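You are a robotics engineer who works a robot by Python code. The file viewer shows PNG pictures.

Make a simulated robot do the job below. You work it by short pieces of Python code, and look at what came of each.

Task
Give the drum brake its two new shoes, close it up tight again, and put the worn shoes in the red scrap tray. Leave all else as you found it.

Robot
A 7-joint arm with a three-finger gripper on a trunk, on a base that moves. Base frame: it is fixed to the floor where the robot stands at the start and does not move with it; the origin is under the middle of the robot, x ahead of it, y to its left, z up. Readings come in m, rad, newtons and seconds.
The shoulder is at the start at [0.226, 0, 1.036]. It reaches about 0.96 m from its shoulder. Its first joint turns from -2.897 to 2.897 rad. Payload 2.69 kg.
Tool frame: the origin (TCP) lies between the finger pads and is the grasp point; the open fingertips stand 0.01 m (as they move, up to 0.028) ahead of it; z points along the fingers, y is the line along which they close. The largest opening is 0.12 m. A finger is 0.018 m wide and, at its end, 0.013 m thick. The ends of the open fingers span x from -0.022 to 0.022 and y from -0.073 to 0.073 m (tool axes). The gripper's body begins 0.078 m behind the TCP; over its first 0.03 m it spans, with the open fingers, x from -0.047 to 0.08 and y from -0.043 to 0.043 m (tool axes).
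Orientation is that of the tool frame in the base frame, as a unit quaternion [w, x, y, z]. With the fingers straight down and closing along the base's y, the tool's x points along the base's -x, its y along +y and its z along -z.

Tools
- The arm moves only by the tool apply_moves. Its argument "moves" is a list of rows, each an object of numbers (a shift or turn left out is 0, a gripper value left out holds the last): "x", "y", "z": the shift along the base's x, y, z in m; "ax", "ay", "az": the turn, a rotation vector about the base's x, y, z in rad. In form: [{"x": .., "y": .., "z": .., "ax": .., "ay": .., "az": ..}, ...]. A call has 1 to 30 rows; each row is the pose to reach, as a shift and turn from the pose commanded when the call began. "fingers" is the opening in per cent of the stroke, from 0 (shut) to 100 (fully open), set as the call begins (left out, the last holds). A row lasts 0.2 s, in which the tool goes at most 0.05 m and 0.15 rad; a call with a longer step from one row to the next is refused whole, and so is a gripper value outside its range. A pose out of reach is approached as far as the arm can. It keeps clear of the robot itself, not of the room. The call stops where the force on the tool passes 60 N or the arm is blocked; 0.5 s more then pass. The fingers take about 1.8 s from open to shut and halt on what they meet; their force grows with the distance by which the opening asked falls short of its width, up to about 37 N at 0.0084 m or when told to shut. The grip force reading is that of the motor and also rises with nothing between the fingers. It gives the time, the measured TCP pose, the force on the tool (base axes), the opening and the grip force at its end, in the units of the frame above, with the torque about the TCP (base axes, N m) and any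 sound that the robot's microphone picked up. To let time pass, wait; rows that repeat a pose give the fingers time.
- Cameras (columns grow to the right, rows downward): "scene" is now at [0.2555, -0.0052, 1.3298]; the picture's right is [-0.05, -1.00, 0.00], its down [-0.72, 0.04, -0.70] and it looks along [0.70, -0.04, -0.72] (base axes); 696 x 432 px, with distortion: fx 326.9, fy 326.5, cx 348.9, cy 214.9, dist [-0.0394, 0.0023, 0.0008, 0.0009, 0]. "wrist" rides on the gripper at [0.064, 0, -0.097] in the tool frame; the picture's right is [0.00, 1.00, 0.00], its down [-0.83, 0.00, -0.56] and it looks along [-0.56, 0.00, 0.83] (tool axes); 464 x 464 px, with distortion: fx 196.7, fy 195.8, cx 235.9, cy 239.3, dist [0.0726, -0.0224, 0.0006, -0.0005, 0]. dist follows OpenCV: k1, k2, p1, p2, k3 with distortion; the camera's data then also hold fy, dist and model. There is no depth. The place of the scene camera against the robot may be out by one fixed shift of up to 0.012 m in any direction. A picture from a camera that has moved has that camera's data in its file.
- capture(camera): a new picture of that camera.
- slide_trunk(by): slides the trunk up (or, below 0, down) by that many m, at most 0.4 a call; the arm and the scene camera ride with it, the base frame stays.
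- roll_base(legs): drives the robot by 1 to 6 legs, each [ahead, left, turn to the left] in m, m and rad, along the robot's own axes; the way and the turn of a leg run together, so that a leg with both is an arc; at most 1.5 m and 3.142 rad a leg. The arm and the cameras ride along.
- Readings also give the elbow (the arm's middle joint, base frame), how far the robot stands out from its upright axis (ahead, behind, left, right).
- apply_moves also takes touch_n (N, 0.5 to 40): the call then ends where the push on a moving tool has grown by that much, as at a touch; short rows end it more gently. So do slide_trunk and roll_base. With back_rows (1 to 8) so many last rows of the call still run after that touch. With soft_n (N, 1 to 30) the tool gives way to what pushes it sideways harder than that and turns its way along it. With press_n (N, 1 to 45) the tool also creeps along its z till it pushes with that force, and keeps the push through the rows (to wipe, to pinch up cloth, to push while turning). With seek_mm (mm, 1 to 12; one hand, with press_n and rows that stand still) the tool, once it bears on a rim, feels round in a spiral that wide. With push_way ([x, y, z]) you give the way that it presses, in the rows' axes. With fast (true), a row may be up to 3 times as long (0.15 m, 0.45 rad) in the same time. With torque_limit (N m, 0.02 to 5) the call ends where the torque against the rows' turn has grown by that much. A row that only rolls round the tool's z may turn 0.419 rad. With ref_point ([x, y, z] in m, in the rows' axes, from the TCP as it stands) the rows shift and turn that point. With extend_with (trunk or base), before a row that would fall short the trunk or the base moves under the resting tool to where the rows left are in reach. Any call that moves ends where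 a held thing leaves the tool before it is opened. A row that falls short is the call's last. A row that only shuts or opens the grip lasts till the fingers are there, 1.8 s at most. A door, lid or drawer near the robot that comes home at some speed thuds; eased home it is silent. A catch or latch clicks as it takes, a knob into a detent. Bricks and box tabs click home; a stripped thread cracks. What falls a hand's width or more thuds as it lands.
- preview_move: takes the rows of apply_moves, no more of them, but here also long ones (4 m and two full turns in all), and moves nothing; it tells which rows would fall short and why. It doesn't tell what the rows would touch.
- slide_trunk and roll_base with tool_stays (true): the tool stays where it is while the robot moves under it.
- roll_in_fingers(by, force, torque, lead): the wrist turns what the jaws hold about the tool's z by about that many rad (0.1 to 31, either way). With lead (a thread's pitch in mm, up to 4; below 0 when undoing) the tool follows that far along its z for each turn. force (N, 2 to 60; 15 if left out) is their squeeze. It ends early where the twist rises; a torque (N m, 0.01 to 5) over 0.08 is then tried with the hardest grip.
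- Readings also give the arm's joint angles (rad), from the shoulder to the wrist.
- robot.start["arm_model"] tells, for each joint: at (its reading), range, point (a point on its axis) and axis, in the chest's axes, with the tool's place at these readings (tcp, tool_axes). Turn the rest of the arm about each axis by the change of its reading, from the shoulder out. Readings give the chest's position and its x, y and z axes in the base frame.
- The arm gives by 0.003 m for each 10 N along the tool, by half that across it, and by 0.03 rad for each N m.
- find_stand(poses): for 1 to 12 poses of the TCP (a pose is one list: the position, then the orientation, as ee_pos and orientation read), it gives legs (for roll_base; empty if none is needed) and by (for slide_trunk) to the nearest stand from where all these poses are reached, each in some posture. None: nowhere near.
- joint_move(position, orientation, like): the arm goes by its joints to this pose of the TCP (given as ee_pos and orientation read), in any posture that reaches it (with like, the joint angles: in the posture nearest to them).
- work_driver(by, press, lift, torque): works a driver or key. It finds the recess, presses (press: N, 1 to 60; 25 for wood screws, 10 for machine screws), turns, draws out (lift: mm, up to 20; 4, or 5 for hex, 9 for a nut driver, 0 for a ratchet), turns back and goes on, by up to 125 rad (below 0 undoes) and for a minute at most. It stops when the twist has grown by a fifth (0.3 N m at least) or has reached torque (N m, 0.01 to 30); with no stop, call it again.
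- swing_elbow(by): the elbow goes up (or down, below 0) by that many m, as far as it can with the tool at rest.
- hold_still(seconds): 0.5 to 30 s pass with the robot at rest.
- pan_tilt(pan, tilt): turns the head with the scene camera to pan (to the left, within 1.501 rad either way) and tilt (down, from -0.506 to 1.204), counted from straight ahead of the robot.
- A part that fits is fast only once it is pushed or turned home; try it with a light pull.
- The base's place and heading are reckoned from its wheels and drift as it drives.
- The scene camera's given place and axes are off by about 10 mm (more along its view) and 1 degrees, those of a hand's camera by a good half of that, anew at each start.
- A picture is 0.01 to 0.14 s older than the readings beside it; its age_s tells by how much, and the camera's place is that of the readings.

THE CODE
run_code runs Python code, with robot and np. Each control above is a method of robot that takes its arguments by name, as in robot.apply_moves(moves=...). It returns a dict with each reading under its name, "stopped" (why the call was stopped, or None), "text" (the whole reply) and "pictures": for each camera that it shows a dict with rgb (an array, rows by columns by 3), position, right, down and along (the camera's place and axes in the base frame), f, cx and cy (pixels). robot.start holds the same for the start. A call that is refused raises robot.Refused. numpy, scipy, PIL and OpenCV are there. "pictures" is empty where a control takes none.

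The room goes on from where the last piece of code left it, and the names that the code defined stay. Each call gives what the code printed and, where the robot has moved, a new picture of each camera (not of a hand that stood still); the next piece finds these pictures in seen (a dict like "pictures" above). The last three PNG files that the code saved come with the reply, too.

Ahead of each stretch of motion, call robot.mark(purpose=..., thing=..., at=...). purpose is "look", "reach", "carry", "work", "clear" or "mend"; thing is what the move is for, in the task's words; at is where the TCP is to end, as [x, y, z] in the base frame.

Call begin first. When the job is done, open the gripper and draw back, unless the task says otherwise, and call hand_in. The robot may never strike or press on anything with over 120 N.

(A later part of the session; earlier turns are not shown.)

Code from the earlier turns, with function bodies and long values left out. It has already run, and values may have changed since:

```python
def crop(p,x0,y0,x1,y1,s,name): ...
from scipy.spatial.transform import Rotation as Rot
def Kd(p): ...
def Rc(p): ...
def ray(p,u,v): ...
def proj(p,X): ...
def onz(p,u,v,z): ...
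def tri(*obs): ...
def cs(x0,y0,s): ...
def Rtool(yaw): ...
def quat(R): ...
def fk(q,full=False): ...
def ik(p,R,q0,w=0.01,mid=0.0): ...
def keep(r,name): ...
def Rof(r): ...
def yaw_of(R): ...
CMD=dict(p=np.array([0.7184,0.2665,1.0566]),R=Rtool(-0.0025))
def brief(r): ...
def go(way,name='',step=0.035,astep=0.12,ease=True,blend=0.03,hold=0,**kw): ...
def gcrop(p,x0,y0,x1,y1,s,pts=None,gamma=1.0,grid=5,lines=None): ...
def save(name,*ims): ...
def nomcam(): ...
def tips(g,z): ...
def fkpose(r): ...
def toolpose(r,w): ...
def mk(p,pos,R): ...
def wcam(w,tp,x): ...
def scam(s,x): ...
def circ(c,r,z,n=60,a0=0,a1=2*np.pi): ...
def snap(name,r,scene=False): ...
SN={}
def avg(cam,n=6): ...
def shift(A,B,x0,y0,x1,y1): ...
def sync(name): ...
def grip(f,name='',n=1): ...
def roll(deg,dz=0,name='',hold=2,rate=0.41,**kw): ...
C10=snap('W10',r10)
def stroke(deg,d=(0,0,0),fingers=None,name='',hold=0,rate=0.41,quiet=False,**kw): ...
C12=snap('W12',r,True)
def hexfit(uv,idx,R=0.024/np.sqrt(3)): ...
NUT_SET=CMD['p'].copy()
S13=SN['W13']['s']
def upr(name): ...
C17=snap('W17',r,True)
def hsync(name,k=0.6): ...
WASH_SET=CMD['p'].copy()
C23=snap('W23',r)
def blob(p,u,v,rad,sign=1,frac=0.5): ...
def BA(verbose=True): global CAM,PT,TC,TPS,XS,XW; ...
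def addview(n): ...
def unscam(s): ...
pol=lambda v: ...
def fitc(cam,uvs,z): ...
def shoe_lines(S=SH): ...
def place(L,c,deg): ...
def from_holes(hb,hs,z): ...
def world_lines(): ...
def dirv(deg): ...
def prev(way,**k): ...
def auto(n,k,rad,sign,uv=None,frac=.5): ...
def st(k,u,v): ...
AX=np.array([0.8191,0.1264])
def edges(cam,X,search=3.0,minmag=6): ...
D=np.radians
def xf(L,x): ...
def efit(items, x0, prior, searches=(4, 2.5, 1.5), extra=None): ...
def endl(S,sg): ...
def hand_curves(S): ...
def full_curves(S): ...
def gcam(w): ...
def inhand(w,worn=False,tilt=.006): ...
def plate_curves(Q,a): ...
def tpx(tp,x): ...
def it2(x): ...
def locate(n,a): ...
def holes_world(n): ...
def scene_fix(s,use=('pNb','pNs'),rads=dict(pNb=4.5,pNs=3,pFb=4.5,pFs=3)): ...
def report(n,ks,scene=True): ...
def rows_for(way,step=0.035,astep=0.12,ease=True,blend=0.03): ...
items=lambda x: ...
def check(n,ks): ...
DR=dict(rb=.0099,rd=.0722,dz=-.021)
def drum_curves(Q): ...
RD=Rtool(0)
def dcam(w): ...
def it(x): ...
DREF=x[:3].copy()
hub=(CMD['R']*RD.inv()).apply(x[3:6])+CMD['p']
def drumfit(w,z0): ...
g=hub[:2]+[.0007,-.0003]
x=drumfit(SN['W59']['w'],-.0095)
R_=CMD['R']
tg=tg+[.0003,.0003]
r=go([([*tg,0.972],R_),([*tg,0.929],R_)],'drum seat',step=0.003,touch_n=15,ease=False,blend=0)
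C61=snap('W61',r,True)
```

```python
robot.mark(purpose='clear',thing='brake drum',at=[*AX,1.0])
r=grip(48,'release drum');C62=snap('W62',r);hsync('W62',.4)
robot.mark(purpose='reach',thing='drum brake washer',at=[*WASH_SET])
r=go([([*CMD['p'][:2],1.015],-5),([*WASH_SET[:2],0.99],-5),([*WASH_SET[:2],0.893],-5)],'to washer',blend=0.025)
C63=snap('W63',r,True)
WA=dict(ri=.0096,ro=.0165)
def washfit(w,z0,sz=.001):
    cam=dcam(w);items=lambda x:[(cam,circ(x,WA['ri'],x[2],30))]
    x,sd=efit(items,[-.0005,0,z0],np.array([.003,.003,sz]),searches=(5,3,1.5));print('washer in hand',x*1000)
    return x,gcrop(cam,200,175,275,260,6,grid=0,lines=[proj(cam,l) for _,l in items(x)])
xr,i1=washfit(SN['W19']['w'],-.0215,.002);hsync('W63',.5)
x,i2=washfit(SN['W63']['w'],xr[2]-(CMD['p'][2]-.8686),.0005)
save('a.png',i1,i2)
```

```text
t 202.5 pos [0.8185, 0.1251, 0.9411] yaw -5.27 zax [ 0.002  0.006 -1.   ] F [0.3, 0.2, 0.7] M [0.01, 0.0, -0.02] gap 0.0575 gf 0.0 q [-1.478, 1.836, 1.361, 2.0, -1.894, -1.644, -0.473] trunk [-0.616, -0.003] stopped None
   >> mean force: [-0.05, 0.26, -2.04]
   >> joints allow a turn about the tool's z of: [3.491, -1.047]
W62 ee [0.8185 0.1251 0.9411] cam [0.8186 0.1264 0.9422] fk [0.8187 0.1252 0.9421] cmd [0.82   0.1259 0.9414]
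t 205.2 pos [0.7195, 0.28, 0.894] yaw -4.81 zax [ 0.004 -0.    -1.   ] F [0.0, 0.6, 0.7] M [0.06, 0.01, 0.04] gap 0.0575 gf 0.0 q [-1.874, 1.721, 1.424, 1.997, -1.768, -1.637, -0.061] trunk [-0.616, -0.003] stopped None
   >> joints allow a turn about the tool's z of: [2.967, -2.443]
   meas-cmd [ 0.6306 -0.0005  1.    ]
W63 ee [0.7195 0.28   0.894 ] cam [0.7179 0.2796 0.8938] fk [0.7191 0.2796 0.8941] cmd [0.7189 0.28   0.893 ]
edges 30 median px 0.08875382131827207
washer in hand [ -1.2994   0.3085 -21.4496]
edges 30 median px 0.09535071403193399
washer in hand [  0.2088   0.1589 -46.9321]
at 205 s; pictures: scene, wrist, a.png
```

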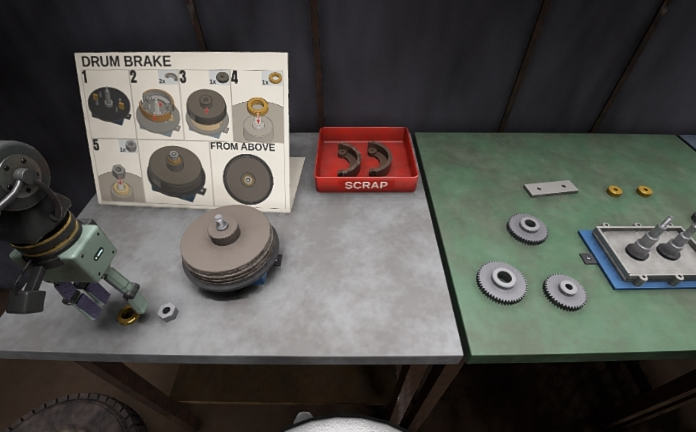

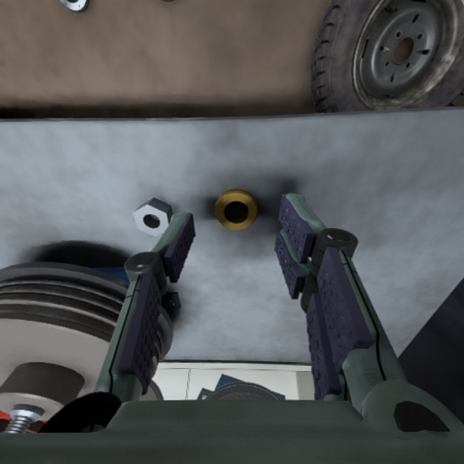

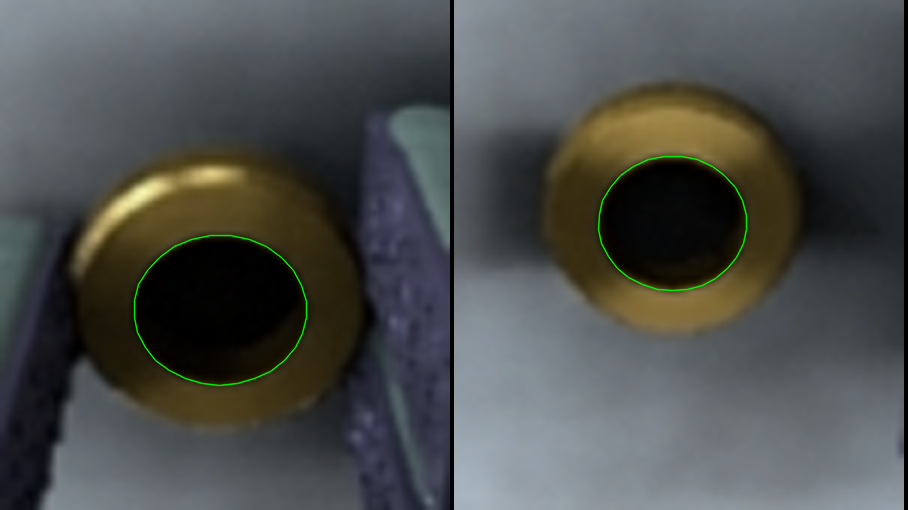

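```python
g=CMD['p'][:2]+[.0007,-.0001]
r=go([([*g,0.886],-5),([*g,0.8693],-5)],'at washer',step=0.005,touch_n=3,ease=False,fingers=36)
C64=snap('W64',r);x,i0=washfit(SN['W64']['w'],-.022,.001)
r=grip(21,'grip washer');C65=snap('W65',r);x,i1=washfit(SN['W65']['w'],-.022,.001)
assert .032<r['finger_gap']<.035
robot.mark(purpose='carry',thing='drum brake washer',at=[*AX,0.9605])
R_=CMD['R'];sync('W65');CMD['R']=R_
tg=AX-(R_*RD.inv()).apply(x-[-.0008,.0003,0])[:2]
r=go([([*g,1.0],R_),([*tg,1.008],R_),([*tg,0.988],R_)],'carry washer back',blend=0.03)
C66=snap('W66',r,True);SN['W66']['avg']=avg('wrist');xw,i2=washfit(SN['W66']['avg'],x[2],.0005)
def drum_outer(w,z0):
    cam=dcam(w);cs_=[circ((0,0),DR['rd'],DR['dz'],20,D(-25),D(25)),circ((0,0),DR['rd'],DR['dz'],25,D(80),D(120)),circ((0,0),DR['rd'],DR['dz'],25,D(-120),D(-70)),circ((0,0),DR['rd'],DR['dz'],25,D(140),D(220))]
    x,sd=efit(lambda x:[(cam,l+x) for l in cs_],[-.001,0,z0],np.array([.003,.003,.001]),searches=(3,2,1.2));print('hub top in hand frame',x*1000)
    return x,gcrop(cam,140,70,335,275,3,grid=0,lines=[proj(cam,l+x) for l in cs_])
xd,i3=drum_outer(SN['W66']['avg'],.9315-r['ee_pos'][2])
xd18,i4=drum_outer(SN['W18']['w'],.9315-.9898);xd17,_=drum_outer(SN['W17']['w'],.9315-.96)
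print('now',(xd-xw)*1000,'ref18',(xd18-xr)*1000,'ref17',(xd17-xr)*1000)
save('a.png',i0,i1,i2);save('b.png',i3,i4)
```

```text
t 206.7 pos [0.7189, 0.2805, 0.8689] yaw -5.16 zax [ 0.002 -0.    -1.   ] F [-0.3, 0.6, 0.1] M [0.0, -0.02, -0.02] gap 0.0435 gf 0.0 q [-1.873, 1.684, 1.466, 2.011, -1.717, -1.614, -0.059] trunk [-0.616, -0.003] stopped None
   >> joints allow a turn about the tool's z of: [2.967, -2.967]
   meas-cmd [-0.6444  0.8671 -0.4   ]
W64 ee [0.7189 0.2805 0.8689] cam [0.7199 0.2798 0.8698] fk [0.7195 0.2797 0.8691] cmd [0.7195 0.2796 0.8693]
edges 30 median px 0.09488015942571679
washer in hand [ -0.8375   0.3927 -22.059 ]
t 207.7 pos [0.7189, 0.2805, 0.8687] yaw -5.27 zax [ 0.002 -0.    -1.   ] F [0.3, -0.2, 0.1] M [0.02, 0.0, -0.04] gap 0.0331 gf 29.3 q [-1.873, 1.684, 1.466, 2.011, -1.717, -1.614, -0.059] trunk [-0.616, -0.003] stopped None
   >> mean force: [-0.02, -0.03, 0.21]
   >> joints allow a turn about the tool's z of: [2.967, -2.967]
W65 ee [0.7189 0.2805 0.8687] cam [0.7199 0.2798 0.8696] fk [0.7195 0.2798 0.8691] cmd [0.7195 0.2796 0.8693]
edges 30 median px 0.08441451511247422
washer in hand [ -0.7022   0.4006 -22.1373]
t 210.3 pos [0.8193, 0.1244, 0.9883] yaw -5.16 zax [ 0.002 -0.    -1.   ] F [0.1, 0.1, -1.3] M [0.01, -0.01, -0.01] gap 0.0331 gf 28.6 q [-1.485, 1.943, 1.321, 1.939, -2.007, -1.653, -0.431] trunk [-0.616, -0.003] stopped None
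   >> joints allow a turn about the tool's z of: [3.491, -0.175]
   meas-cmd [ 0.3062 -1.9083  0.3   ]
W66 ee [0.8193 0.1244 0.9883] cam [0.8187 0.1246 0.9887] fk [0.8198 0.1243 0.9872] cmd [0.819  0.1263 0.988 ]
edges 26 median px 0.09724659507838102
washer in hand [ -0.7456   0.3026 -22.0098]
edges 95 median px 0.3556260492316867
hub top in hand frame [ -0.3033   1.1133 -56.2178]
edges 90 median px 0.26703679524187324
hub top in hand frame [  0.1185   1.329  -58.593 ]
edges 83 median px 0.2694156470456195
hub top in hand frame [ -0.8065   0.9069 -28.4613]
now [  0.4423   0.8107 -34.208 ] ref18 [  1.4179   1.0205 -37.1434] ref17 [ 0.4929  0.5984 -7.0117]
at 210 s; pictures: scene, wrist, a.png, b.png
```

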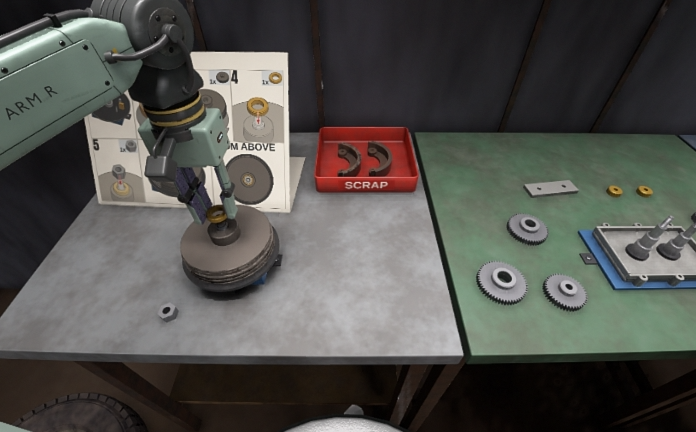

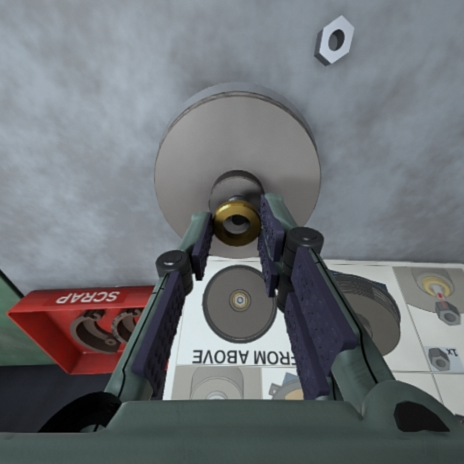

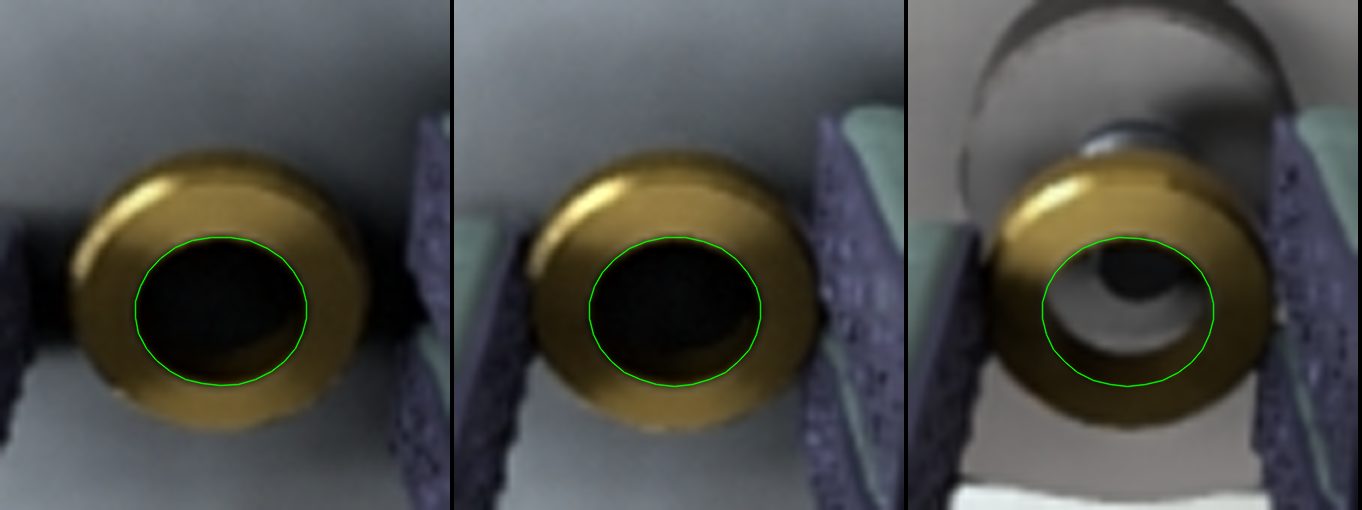

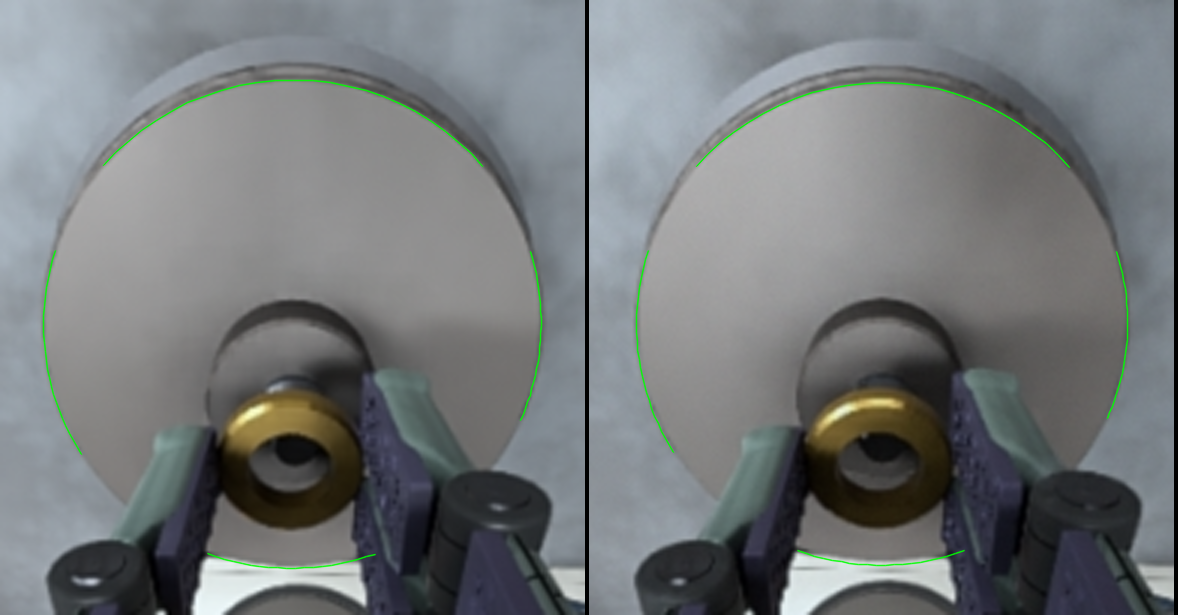

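```python
sync('W66');CMD['R']=R_;tg=CMD['p'][:2]+[.0001,.0008]
r=go([([*tg,0.984],R_),([*tg,0.954],R_)],'washer on',step=0.003,touch_n=5,ease=False,blend=0)
C67=snap('W67',r,True);xw,i2=washfit(SN['W67']['w'],x[2],.0005);xd,i3=drum_outer(SN['W67']['w'],.9315-r['ee_pos'][2]);print((xd-xw)*1000)
save('a.png',gcrop(C17,195,175,280,265,8,gamma=.7),gcrop(C67,195,175,280,265,8,gamma=.7))
save('b.png',gcrop(SN['W17']['s'],195,200,245,250,12,gamma=.7),gcrop(SN['W67']['s'],195,200,245,250,12,gamma=.7))
```

```text
t 213.1 pos [0.82, 0.1263, 0.9617] yaw -5.27 zax [ 0.002  0.002 -1.   ] F [0.6, 0.3, -0.2] M [0.0, 0.01, 0.01] gap 0.0331 gf 28.7 q [-1.491, 1.916, 1.363, 1.972, -1.967, -1.616, -0.44] trunk [-0.615, -0.002] stopped stopped in row 11: the force on the tool changed by as much as was asked; the commanded pose now lies on the row's line, as far along as the tool got
   >> joints allow a turn about the tool's z of: [3.491, -0.349]
   >> stopped in row 11: the force on the tool changed by as much as was asked; the commanded pose now lies on the row's line, as far along as the tool got
   meas-cmd [0. 0. 0.]
W67 ee [0.82   0.1263 0.9617] cam [0.8195 0.1267 0.9617] fk [0.8189 0.1263 0.9616] cmd [0.82   0.1263 0.9617]
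edges 23 median px 0.1045050339640851
washer in hand [ -0.7461   0.4153 -21.941 ]
edges 85 median px 0.25204460616785335
hub top in hand frame [ -0.6583   0.1466 -30.0902]
[ 0.0878 -0.2687 -8.1492]
at 213 s; pictures: scene, wrist, a.png, b.png
```

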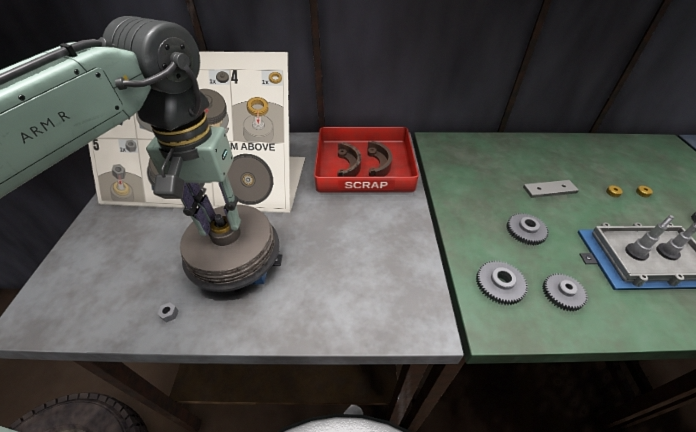

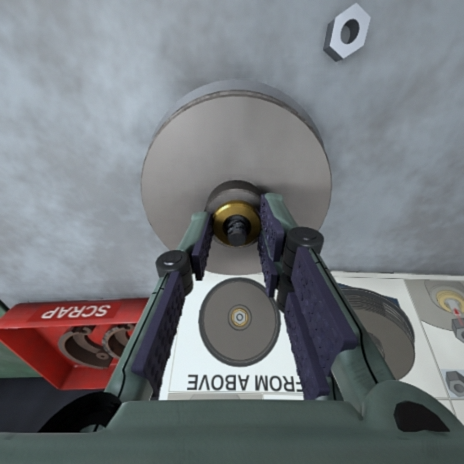

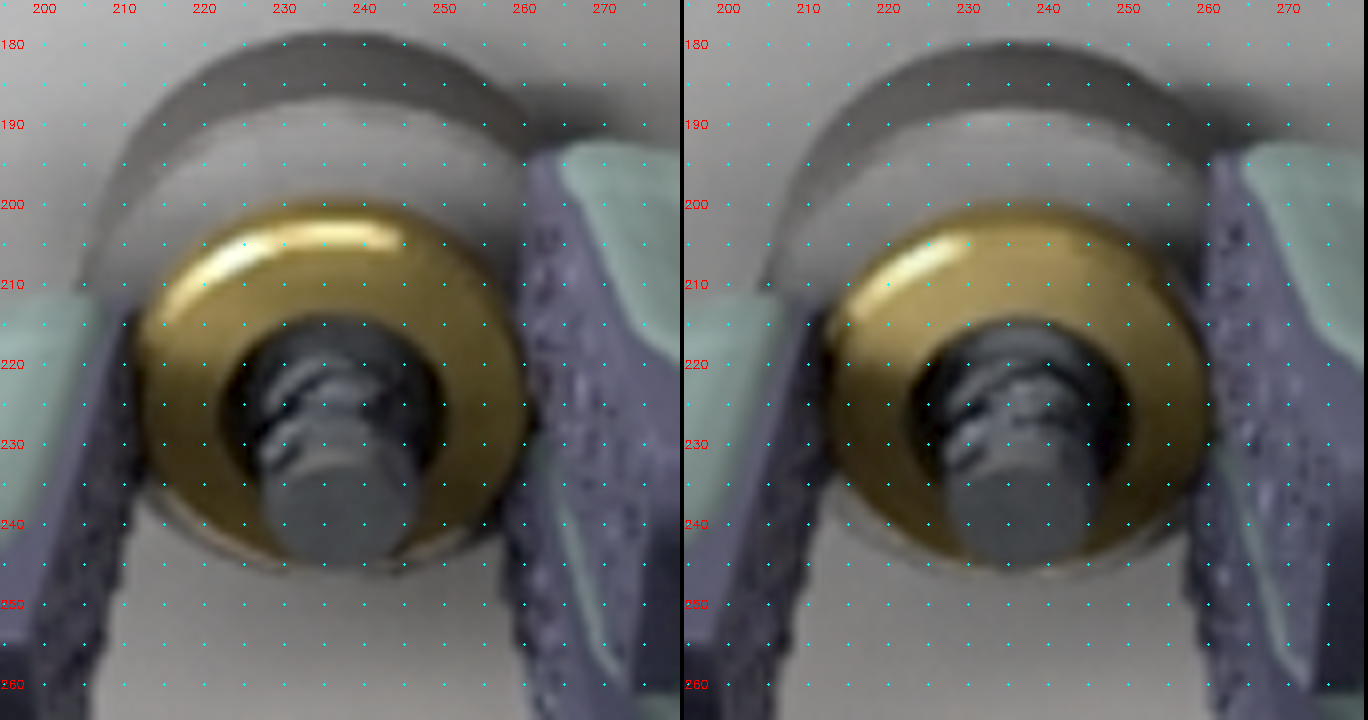

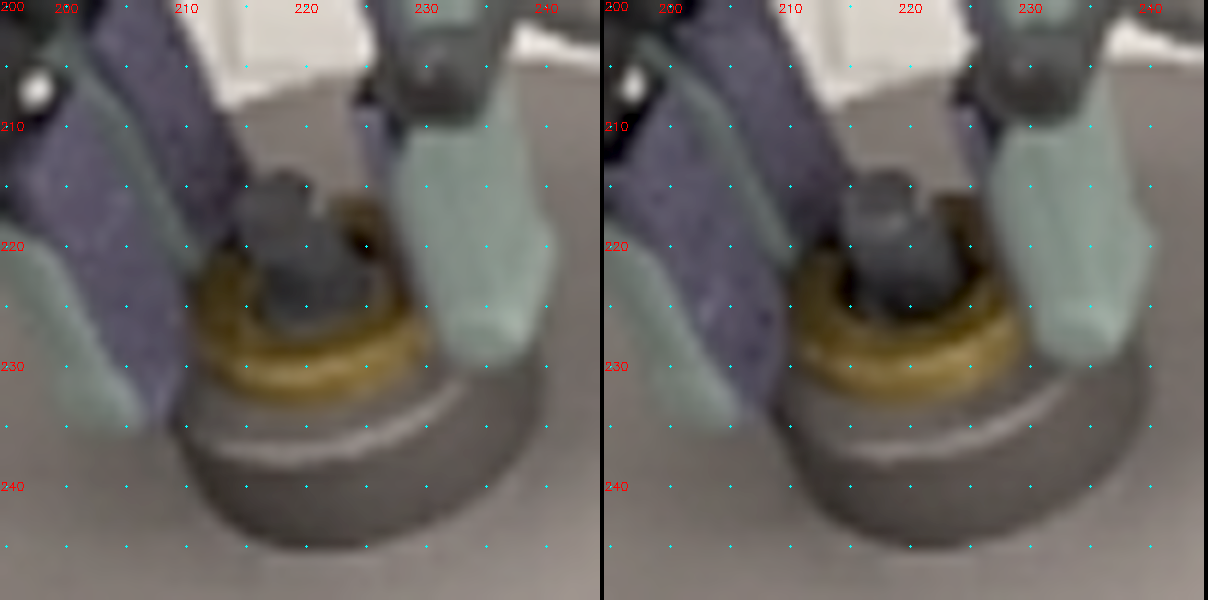

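```python
robot.mark(purpose='clear',thing='drum brake washer',at=[*AX,1.0])
r=grip(35,'release washer');C68=snap('W68',r);hsync('W68',.4)
NUT=PT['nutT'][:2];print(NUT,NUT_SET)
robot.mark(purpose='reach',thing='drum brake nut',at=[*NUT,0.8716])
r=go([([*CMD['p'][:2],1.005],-5),([*NUT,0.985],50),([*NUT,0.895],55)],'to nut',blend=0.025)
C69=snap('W69',r,True);SN['W69']['avg']=avg('wrist')
def nut_curves(x,rh=.0062):
    R=.024/np.sqrt(3);t=x[3]+D(60)*np.arange(7);V=np.c_[x[0]+R*np.cos(t),x[1]+R*np.sin(t),np.full(7,x[2])]
    return [circ(x,rh,x[2],20)]+[V[i]+np.linspace(.15,.85,6)[:,None]*(V[i+1]-V[i]) for i in range(6)]
def nutfit(w,z0,sz=.001,a0=0,use=range(7)):
    cam=dcam(w);items=lambda x:[(cam,l) for i,l in enumerate(nut_curves(x)) if i in use]
    x,sd=efit(items,[-.0005,0,z0,a0],np.array([.003,.003,sz,.1]),searches=(4,2.5,1.5));print('nut in hand',x[:3]*1000,np.degrees(x[3]))
    return x,gcrop(cam,200,175,275,260,6,grid=0,gamma=.7,lines=[proj(cam,l) for _,l in items(x)])
xr,i1=nutfit(SN['W14']['w'],-.0165,.001);hsync('W69',.5)
x,i2=nutfit(SN['W69']['avg'],.8527-CMD['p'][2],.0005)
xr9,i3=nutfit(SN['W11']['w'],-.015,.001)
save('a.png',i1,i2,i3)
save('b.png',gcrop(S13,200,205,245,250,14,gamma=.7),gcrop(avg('scene'),200,205,245,250,14,gamma=.7))
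```

```text
t 214.1 pos [0.8188, 0.1261, 0.9638] yaw -5.27 zax [ 0.002  0.002 -1.   ] F [0.0, -0.3, 0.6] M [0.0, -0.03, 0.02] gap 0.0423 gf 0.1 q [-1.491, 1.918, 1.36, 1.97, -1.97, -1.62, -0.438] trunk [-0.615, -0.002] stopped None
   >> mean force: [-0.04, -0.04, -0.14]
   >> joints allow a turn about the tool's z of: [3.491, -0.349]
W68 ee [0.8188 0.1261 0.9638] cam [0.8192 0.126  0.964 ] fk [0.8186 0.1265 0.9634] cmd [0.82   0.1263 0.9617]
[0.7182 0.215 ] [0.7175 0.2157 0.8684]
t 217.0 pos [0.7184, 0.2164, 0.8954] yaw 54.87 zax [-0.004 -0.002 -1.   ] F [0.4, -0.8, 0.8] M [0.0, 0.02, 0.01] gap 0.0423 gf 0.0 q [-1.868, 1.866, 1.463, 2.15, -1.878, -1.499, -1.248] trunk [-0.615, -0.002] stopped None
   >> joints allow a turn about the tool's z of: [4.189, -0.698]
   meas-cmd [0.2189 1.3672 0.4   ]
W69 ee [0.7184 0.2164 0.8954] cam [0.7186 0.2143 0.895 ] fk [0.7166 0.2154 0.895 ] cmd [0.7182 0.215  0.895 ]
edges 56 median px 0.19707473880570991
nut in hand [  0.6725   0.052  -17.1503] 0.045541236764945384
edges 56 median px 0.10081272170798516
nut in hand [  0.7425   0.1925 -42.2866] -0.05239512339402883
edges 54 median px 0.10764049751223542
nut in hand [  0.4584  -0.0708 -14.8133] 0.6805997879594636
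at 217 s; pictures: scene, wrist, a.png, b.png
```

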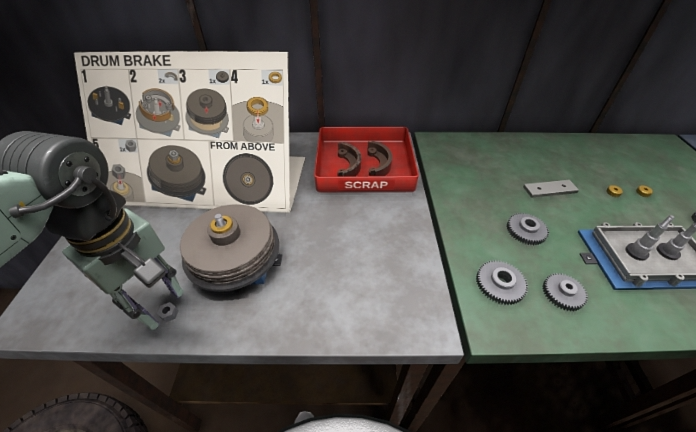

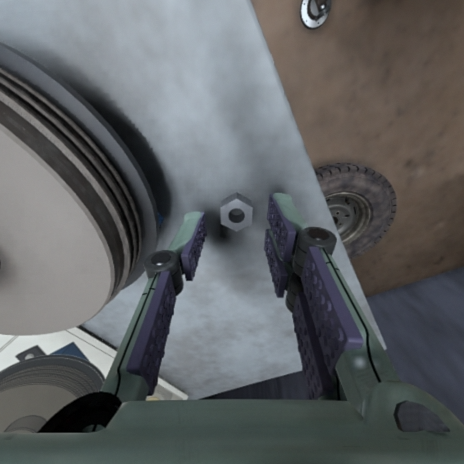

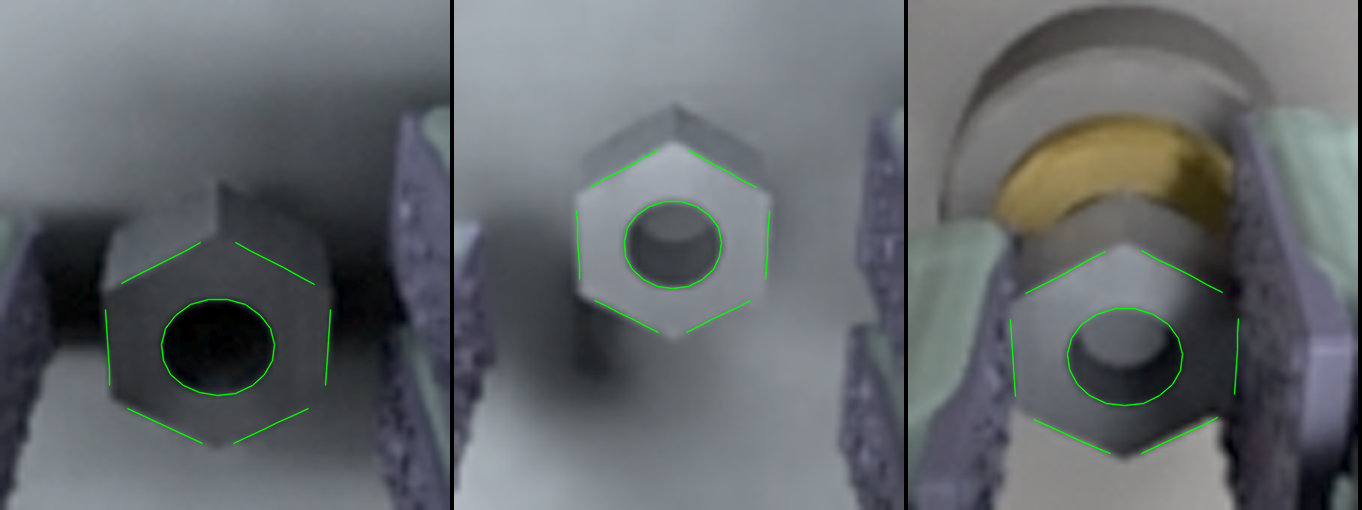

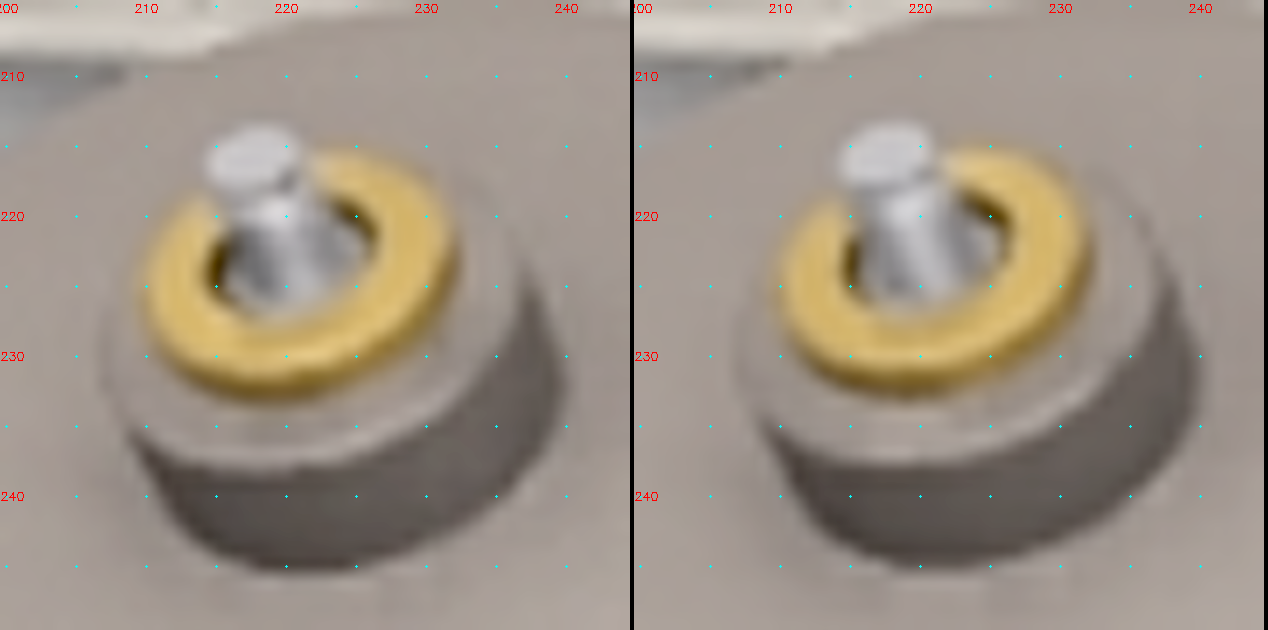

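```python
g=(CMD['p']+(CMD['R']*RD.inv()).apply([x[0]-.0003,x[1],0]))[:2]
r=go([([*g,0.887],55),([*g,0.8712],55)],'at nut',step=0.005,touch_n=3,ease=False,fingers=28)
C70=snap('W70',r);x,i0=nutfit(SN['W70']['w'],-.0185,.001)
assert not r['stopped'] and abs(x[0]-.0003)<.0015
r=grip(10,'grip nut');C71=snap('W71',r);xn,i1=nutfit(SN['W71']['w'],-.0185,.001)
assert .023<r['finger_gap']<.025
robot.mark(purpose='carry',thing='drum brake nut',at=[*AX,0.977])
hsync('W71',.4)
tg=AX-(Rtool(D(115))*RD.inv()).apply(xn[:3]-[.0003,0,0])[:2]
r=go([([*g,1.002],60),([*tg,1.01],113),([*tg,0.991],115)],'carry nut back',blend=0.03)
C72=snap('W72',r,True);SN['W72']['avg']=avg('wrist');xn,i2=nutfit(SN['W72']['avg'],xn[2],.001)
xd,i3=drum_outer(SN['W72']['avg'],.9315-r['ee_pos'][2])
xd12,i4=drum_outer(SN['W12']['w'],.9315-.9955);xd11,_=drum_outer(SN['W11']['w'],.9315-.975)
print('now',(xd-xn[:3])*1000,'ref12',(xd12-xr9[:3])*1000,'ref11',(xd11-xr9[:3])*1000)
save('a.png',i0,i1,i2);save('b.png',gcrop(C12,195,170,280,260,8,gamma=.7),gcrop(SN['W72']['avg'],195,170,280,260,8,gamma=.7))
```

```text
t 219.1 pos [0.719, 0.2149, 0.8717] yaw 54.87 zax [-0.004 -0.002 -1.   ] F [-0.7, 0.3, 0.5] M [-0.06, -0.01, 0.01] gap 0.0338 gf 0.0 q [-1.859, 1.834, 1.511, 2.162, -1.826, -1.475, -1.26] trunk [-0.615, -0.002] stopped None
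   >> joints allow a turn about the tool's z of: [4.189, -1.047]
   meas-cmd [ 1.0355 -0.941   0.5   ]
W70 ee [0.719  0.2149 0.8717] cam [0.7183 0.2149 0.8717] fk [0.7172 0.2158 0.8719] cmd [0.718  0.2158 0.8712]
edges 56 median px 0.1011182764178068
nut in hand [ -0.5713   0.4635 -18.6749] 0.3121694226170246
t 220.1 pos [0.7189, 0.215, 0.8718] yaw 54.87 zax [-0.004 -0.002 -1.   ] F [-0.8, -0.9, 0.6] M [-0.03, 0.0, -0.01] gap 0.0239 gf 37.3 q [-1.859, 1.834, 1.511, 2.162, -1.826, -1.475, -1.26] trunk [-0.615, -0.002] stopped None
   >> mean force: [0.19, -0.11, 0.02]
   >> joints allow a turn about the tool's z of: [4.189, -1.047]
W71 ee [0.7189 0.215  0.8718] cam [0.7183 0.215  0.8718] fk [0.7172 0.2159 0.8719] cmd [0.718  0.2158 0.8712]
edges 55 median px 0.10397663494865123
nut in hand [ -0.4696  -0.1043 -18.8465] 0.2727923667428613
t 223.1 pos [0.8186, 0.1278, 0.9911] yaw 115.16 zax [ 0.004  0.002 -1.   ] F [-0.8, -0.2, 0.0] M [-0.01, -0.02, 0.01] gap 0.0239 gf 36.8 q [-1.485, 1.927, 1.302, 1.936, -1.995, -1.677, -2.532] trunk [-0.615, -0.002] stopped None
   >> joints allow a turn about the tool's z of: [5.585, -0.175]
   meas-cmd [-0.0803  0.7466  0.1   ]
W72 ee [0.8186 0.1278 0.9911] cam [0.8196 0.1265 0.99  ] fk [0.8175 0.1271 0.9906] cmd [0.8187 0.1271 0.991 ]
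edges 52 median px 0.1159835463516694
nut in hand [ -0.2121  -0.1956 -19.3114] 0.9311141617543685
edges 90 median px 0.23208072136781296
hub top in hand frame [ -0.608    0.5187 -59.4075]
edges 89 median px 0.24142753145346776
hub top in hand frame [ -0.8756  -0.3637 -62.7583]
edges 92 median px 0.2845301689081642
hub top in hand frame [ -0.9605  -0.2861 -43.3486]
now [ -0.3959   0.7143 -40.0961] ref12 [ -1.334   -0.2928 -47.945 ] ref11 [ -1.4189  -0.2153 -28.5353]
at 223 s; pictures: scene, wrist, a.png, b.png
```

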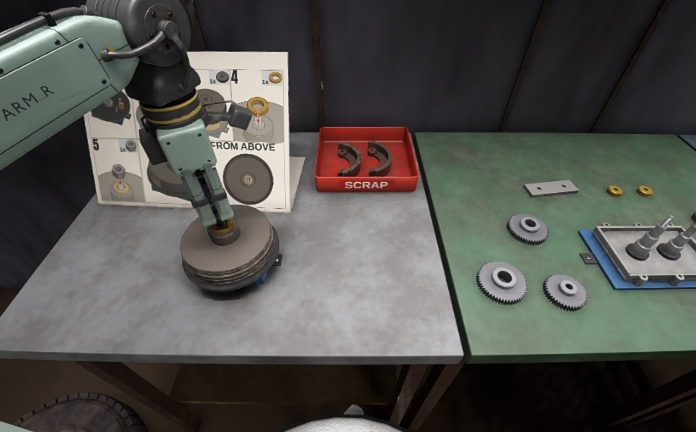

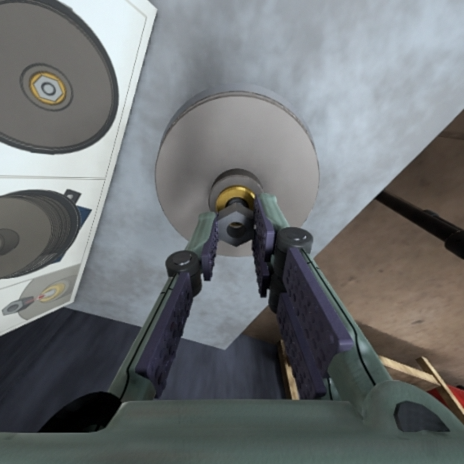

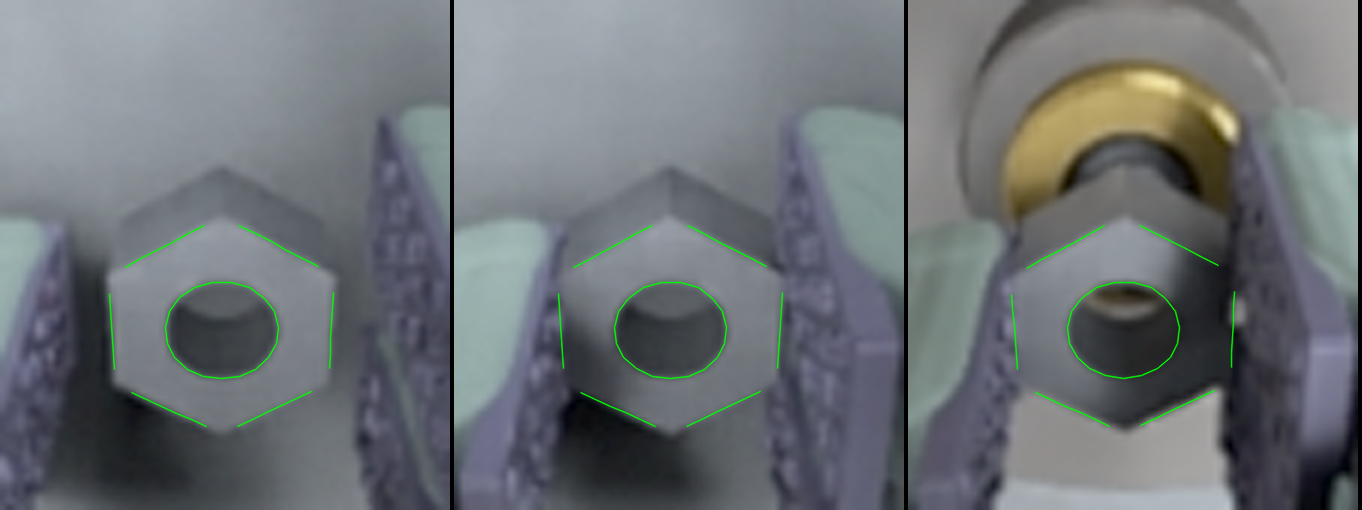

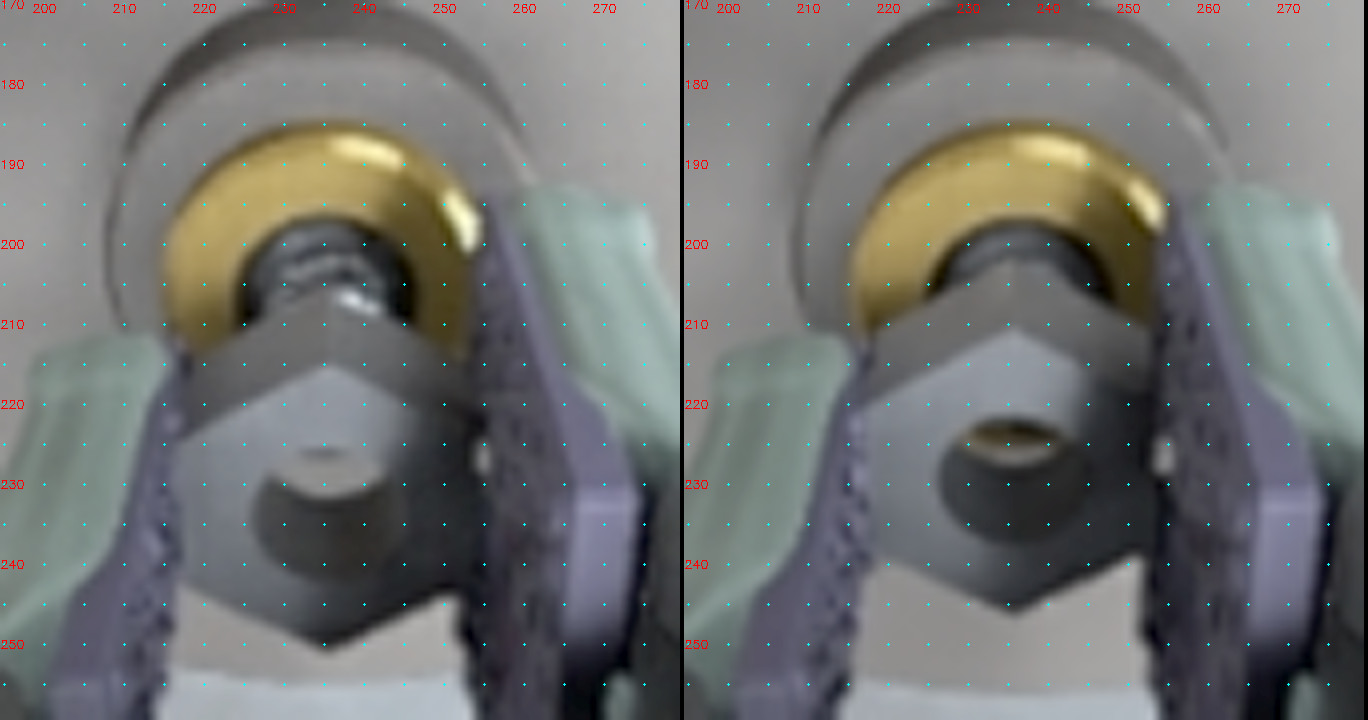

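```python
def wash_arc(w,z0,sz=.0007):
    cam=dcam(w);items=lambda x:[(cam,circ(x,.0096,x[2],20,D(125),D(235))),(cam,circ(x,.0235,x[2]-.0095,30,D(110),D(250)))]
    x,sd=efit(items,[-.0005,0,z0],np.array([.003,.003,sz]),searches=(3,2,1.2));print('washer in hand frame',x*1000)
    return x,gcrop(cam,195,160,280,250,6,grid=0,lines=[proj(cam,l) for _,l in items(x)])
a72,j1=wash_arc(SN['W72']['avg'],.9387-.9906);a12,j2=wash_arc(SN['W12']['w'],.9387-.9953)
save('a.png',j1,j2);save('b.png',i3,i4)
for n in ('W11','W12','W72'):
    p=(2*SN[n]['tp'][0]+fkpose(SN[n]['r'])[0])/3;print(n,p,(SN[n]['tp'][1]*RD.inv()).inv().apply(np.r_[AX,.9536]-p)*1000)
```

```text
edges 47 median px 0.12642600843710897
washer in hand frame [ -1.58     0.6888 -50.6667]
edges 48 median px 0.14944880728572585
washer in hand frame [ -0.1199  -0.4655 -55.1362]
W11 [0.819  0.1257 0.9751] [  0.5684  -0.4029 -21.5122]
W12 [0.8183 0.1256 0.9957] [  0.4182  -1.0449 -42.1023]
W72 [0.8186 0.1271 0.9906] [ -0.9579   0.0378 -36.9785]
at 223 s; pictures: a.png, b.png
```

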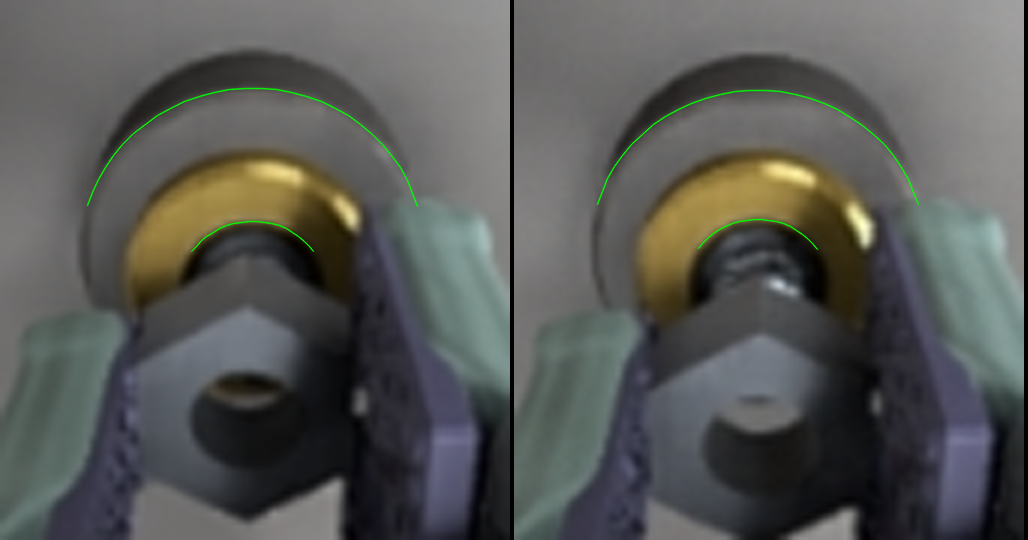

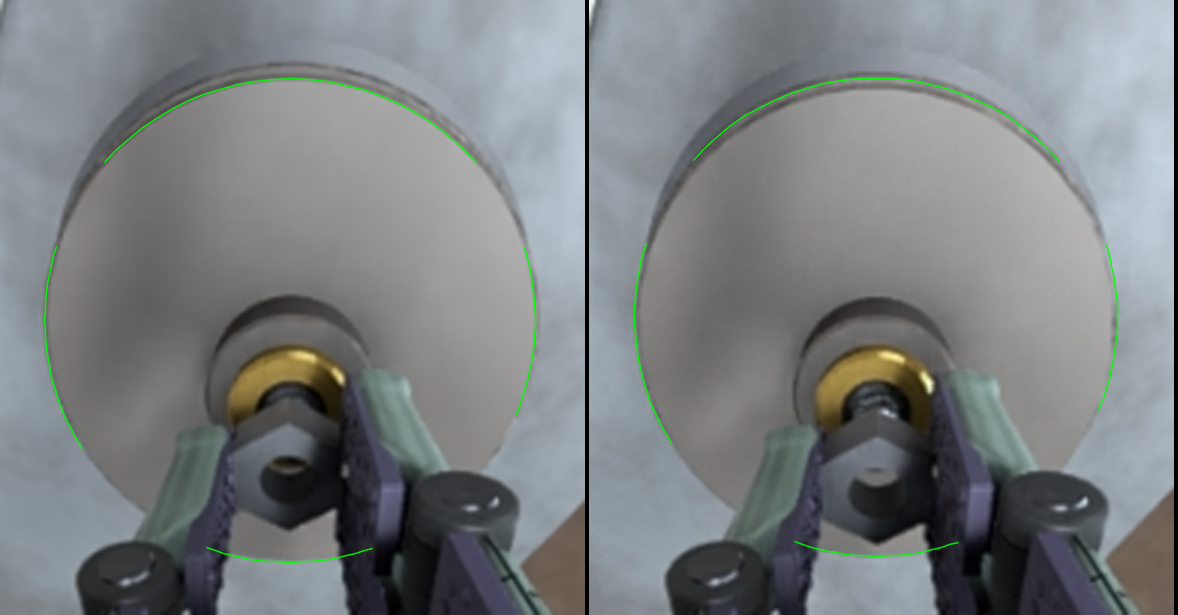

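```python
R_=CMD['R'];sync('W72');CMD['R']=R_
tg=(CMD['p']+(R_*RD.inv()).apply([-.0005,.00055,0]))[:2]
r=go([([*tg,0.9885],R_),([*tg,0.969],R_)],'nut on',step=0.002,touch_n=4,ease=False,blend=0)
C73=snap('W73',r,True);x,i0=nutfit(SN['W73']['w'],-.0188,.001);a73,j1=wash_arc(SN['W73']['w'],.9395-r['ee_pos'][2])
save('a.png',gcrop(C10,195,175,280,265,8,gamma=.7),gcrop(C73,195,175,280,265,8,gamma=.7))
```

```text
t 225.5 pos [0.8181, 0.1269, 0.9779] yaw 115.07 zax [ 0.003  0.001 -1.   ] F [0.3, -1.0, -2.8] M [-0.03, 0.05, -0.01] gap 0.0239 gf 36.8 q [-1.487, 1.908, 1.319, 1.953, -1.976, -1.663, -2.539] trunk [-0.615, -0.002] stopped stopped in row 9: the force on the tool changed by as much as was asked; the commanded pose now lies on the row's line, as far along as the tool got
   >> joints allow a turn about the tool's z of: [5.585, -0.349]
   >> stopped in row 9: the force on the tool changed by as much as was asked; the commanded pose now lies on the row's line, as far along as the tool got
   meas-cmd [0. 0. 0.]
W73 ee [0.8181 0.1269 0.9779] cam [0.8189 0.127  0.9778] fk [0.8169 0.1273 0.9782] cmd [0.8181 0.1269 0.9779]
edges 51 median px 0.0898492416430835
nut in hand [ -0.3216  -0.1346 -19.2174] 1.3321192855011867
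edges 47 median px 0.17447850741275442
washer in hand frame [ -1.2462  -0.3268 -38.6022]
at 225 s; pictures: scene, wrist, a.png
```

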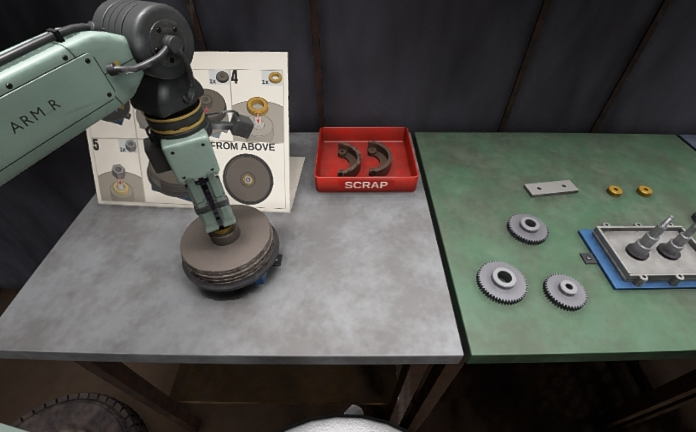

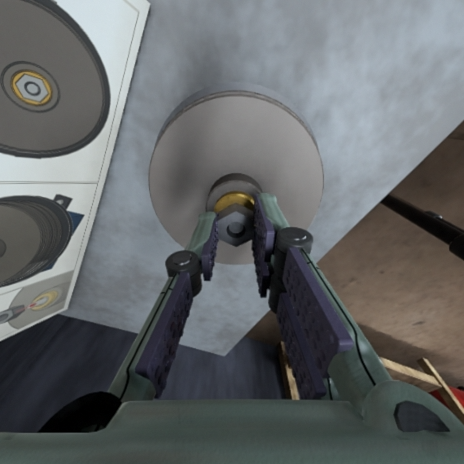

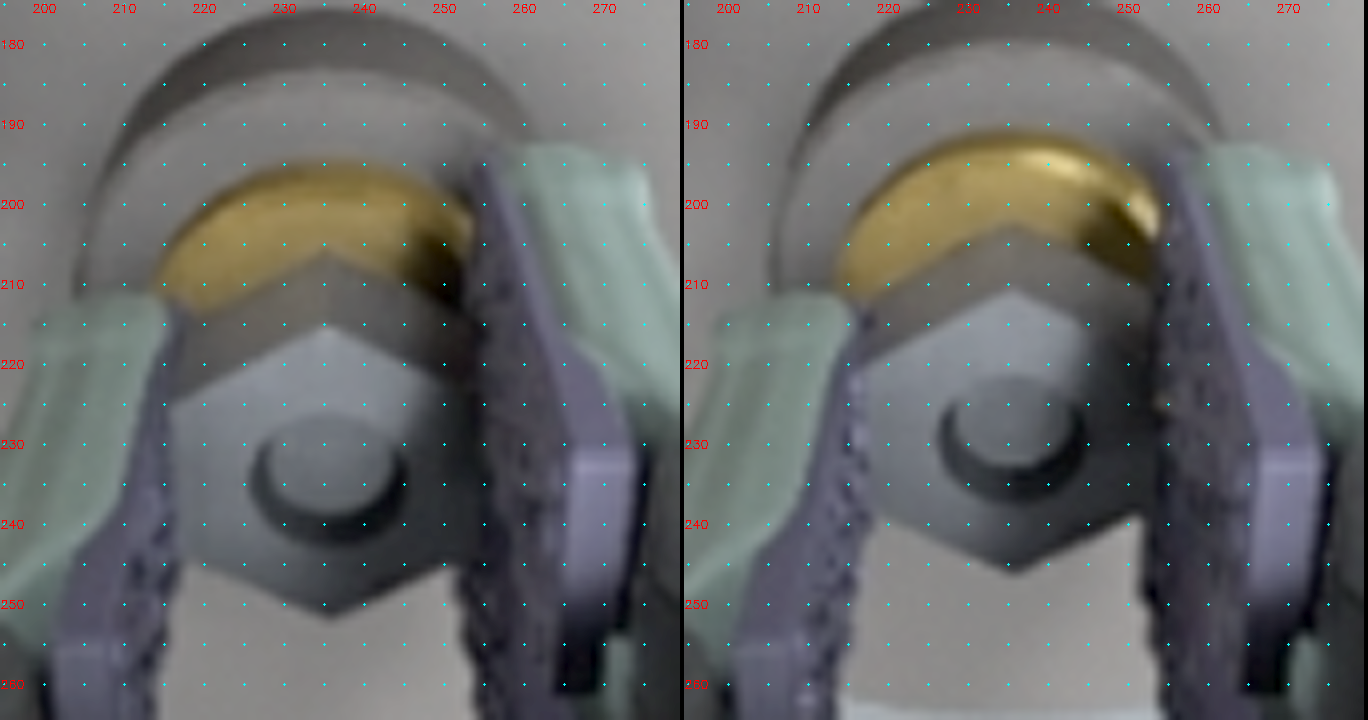

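```python
def stroke(deg,d=(0,0,0),fingers=None,name='',hold=0,rate=0.41,ecc=0,pre=0,**kw):
    a_=np.radians(deg);n=int(np.ceil(abs(a_)/rate));d=np.array(d,float)
    e=(CMD['R']*RD.inv()).apply([ecc,0,0])
    rows=[]
    for i in range(n):
        t=(i+1)/n;s=d*t+e-Rot.from_euler('z',a_*t).apply(e)+[0,0,pre*min(1,(i+1)/3)]
        rows.append(dict(x=float(s[0]),y=float(s[1]),z=float(s[2]),az=a_*t))
    rows+=[rows[-1]]*hold
    if fingers is not None: rows=[{}]+rows;kw['fingers']=fingers
    r=robot.apply_moves(moves=rows,**kw)
    if r['stopped']: CMD['p']=np.array(r['ee_pos']);CMD['R']=Rtool(yaw_of(Rof(r)))
    else: CMD['p']=CMD['p']+s;CMD['R']=Rot.from_euler('z',a_)*CMD['R']
    keep(r,name);print(name,end=' ');brief(r);return r
upr('W73')
robot.mark(purpose='work',thing='drum brake nut',at=[*AX,0.971])
r=stroke(-300,(0,0,-.00125),name='tighten1',ecc=-.0005,pre=-.002,torque_limit=0.3)
C74=snap('W74',r,True)
save('a.png',gcrop(C73,195,175,280,265,8,gamma=.7),gcrop(C74,195,175,280,265,8,gamma=.7))
```

```text
tighten1 t 228.6 pos [0.8185, 0.1268, 0.9762] yaw 174.73 zax [ 0.     0.002 -1.   ] F [-1.3, 0.6, 0.9] M [0.02, -0.01, -0.02] gap 0.0239 gf 37.1 q [-1.445, 1.78, 1.246, 1.955, -1.89, -1.785, 2.651] trunk [-0.615, -0.002] stopped None
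   >> joints allow a turn about the tool's z of: [0.349, -1.396]
W74 ee [0.8185 0.1268 0.9762] cam [0.8196 0.1261 0.9772] fk [0.8194 0.126  0.9762] cmd [0.8177 0.1267 0.9747]
at 229 s; pictures: scene, wrist, a.png
```

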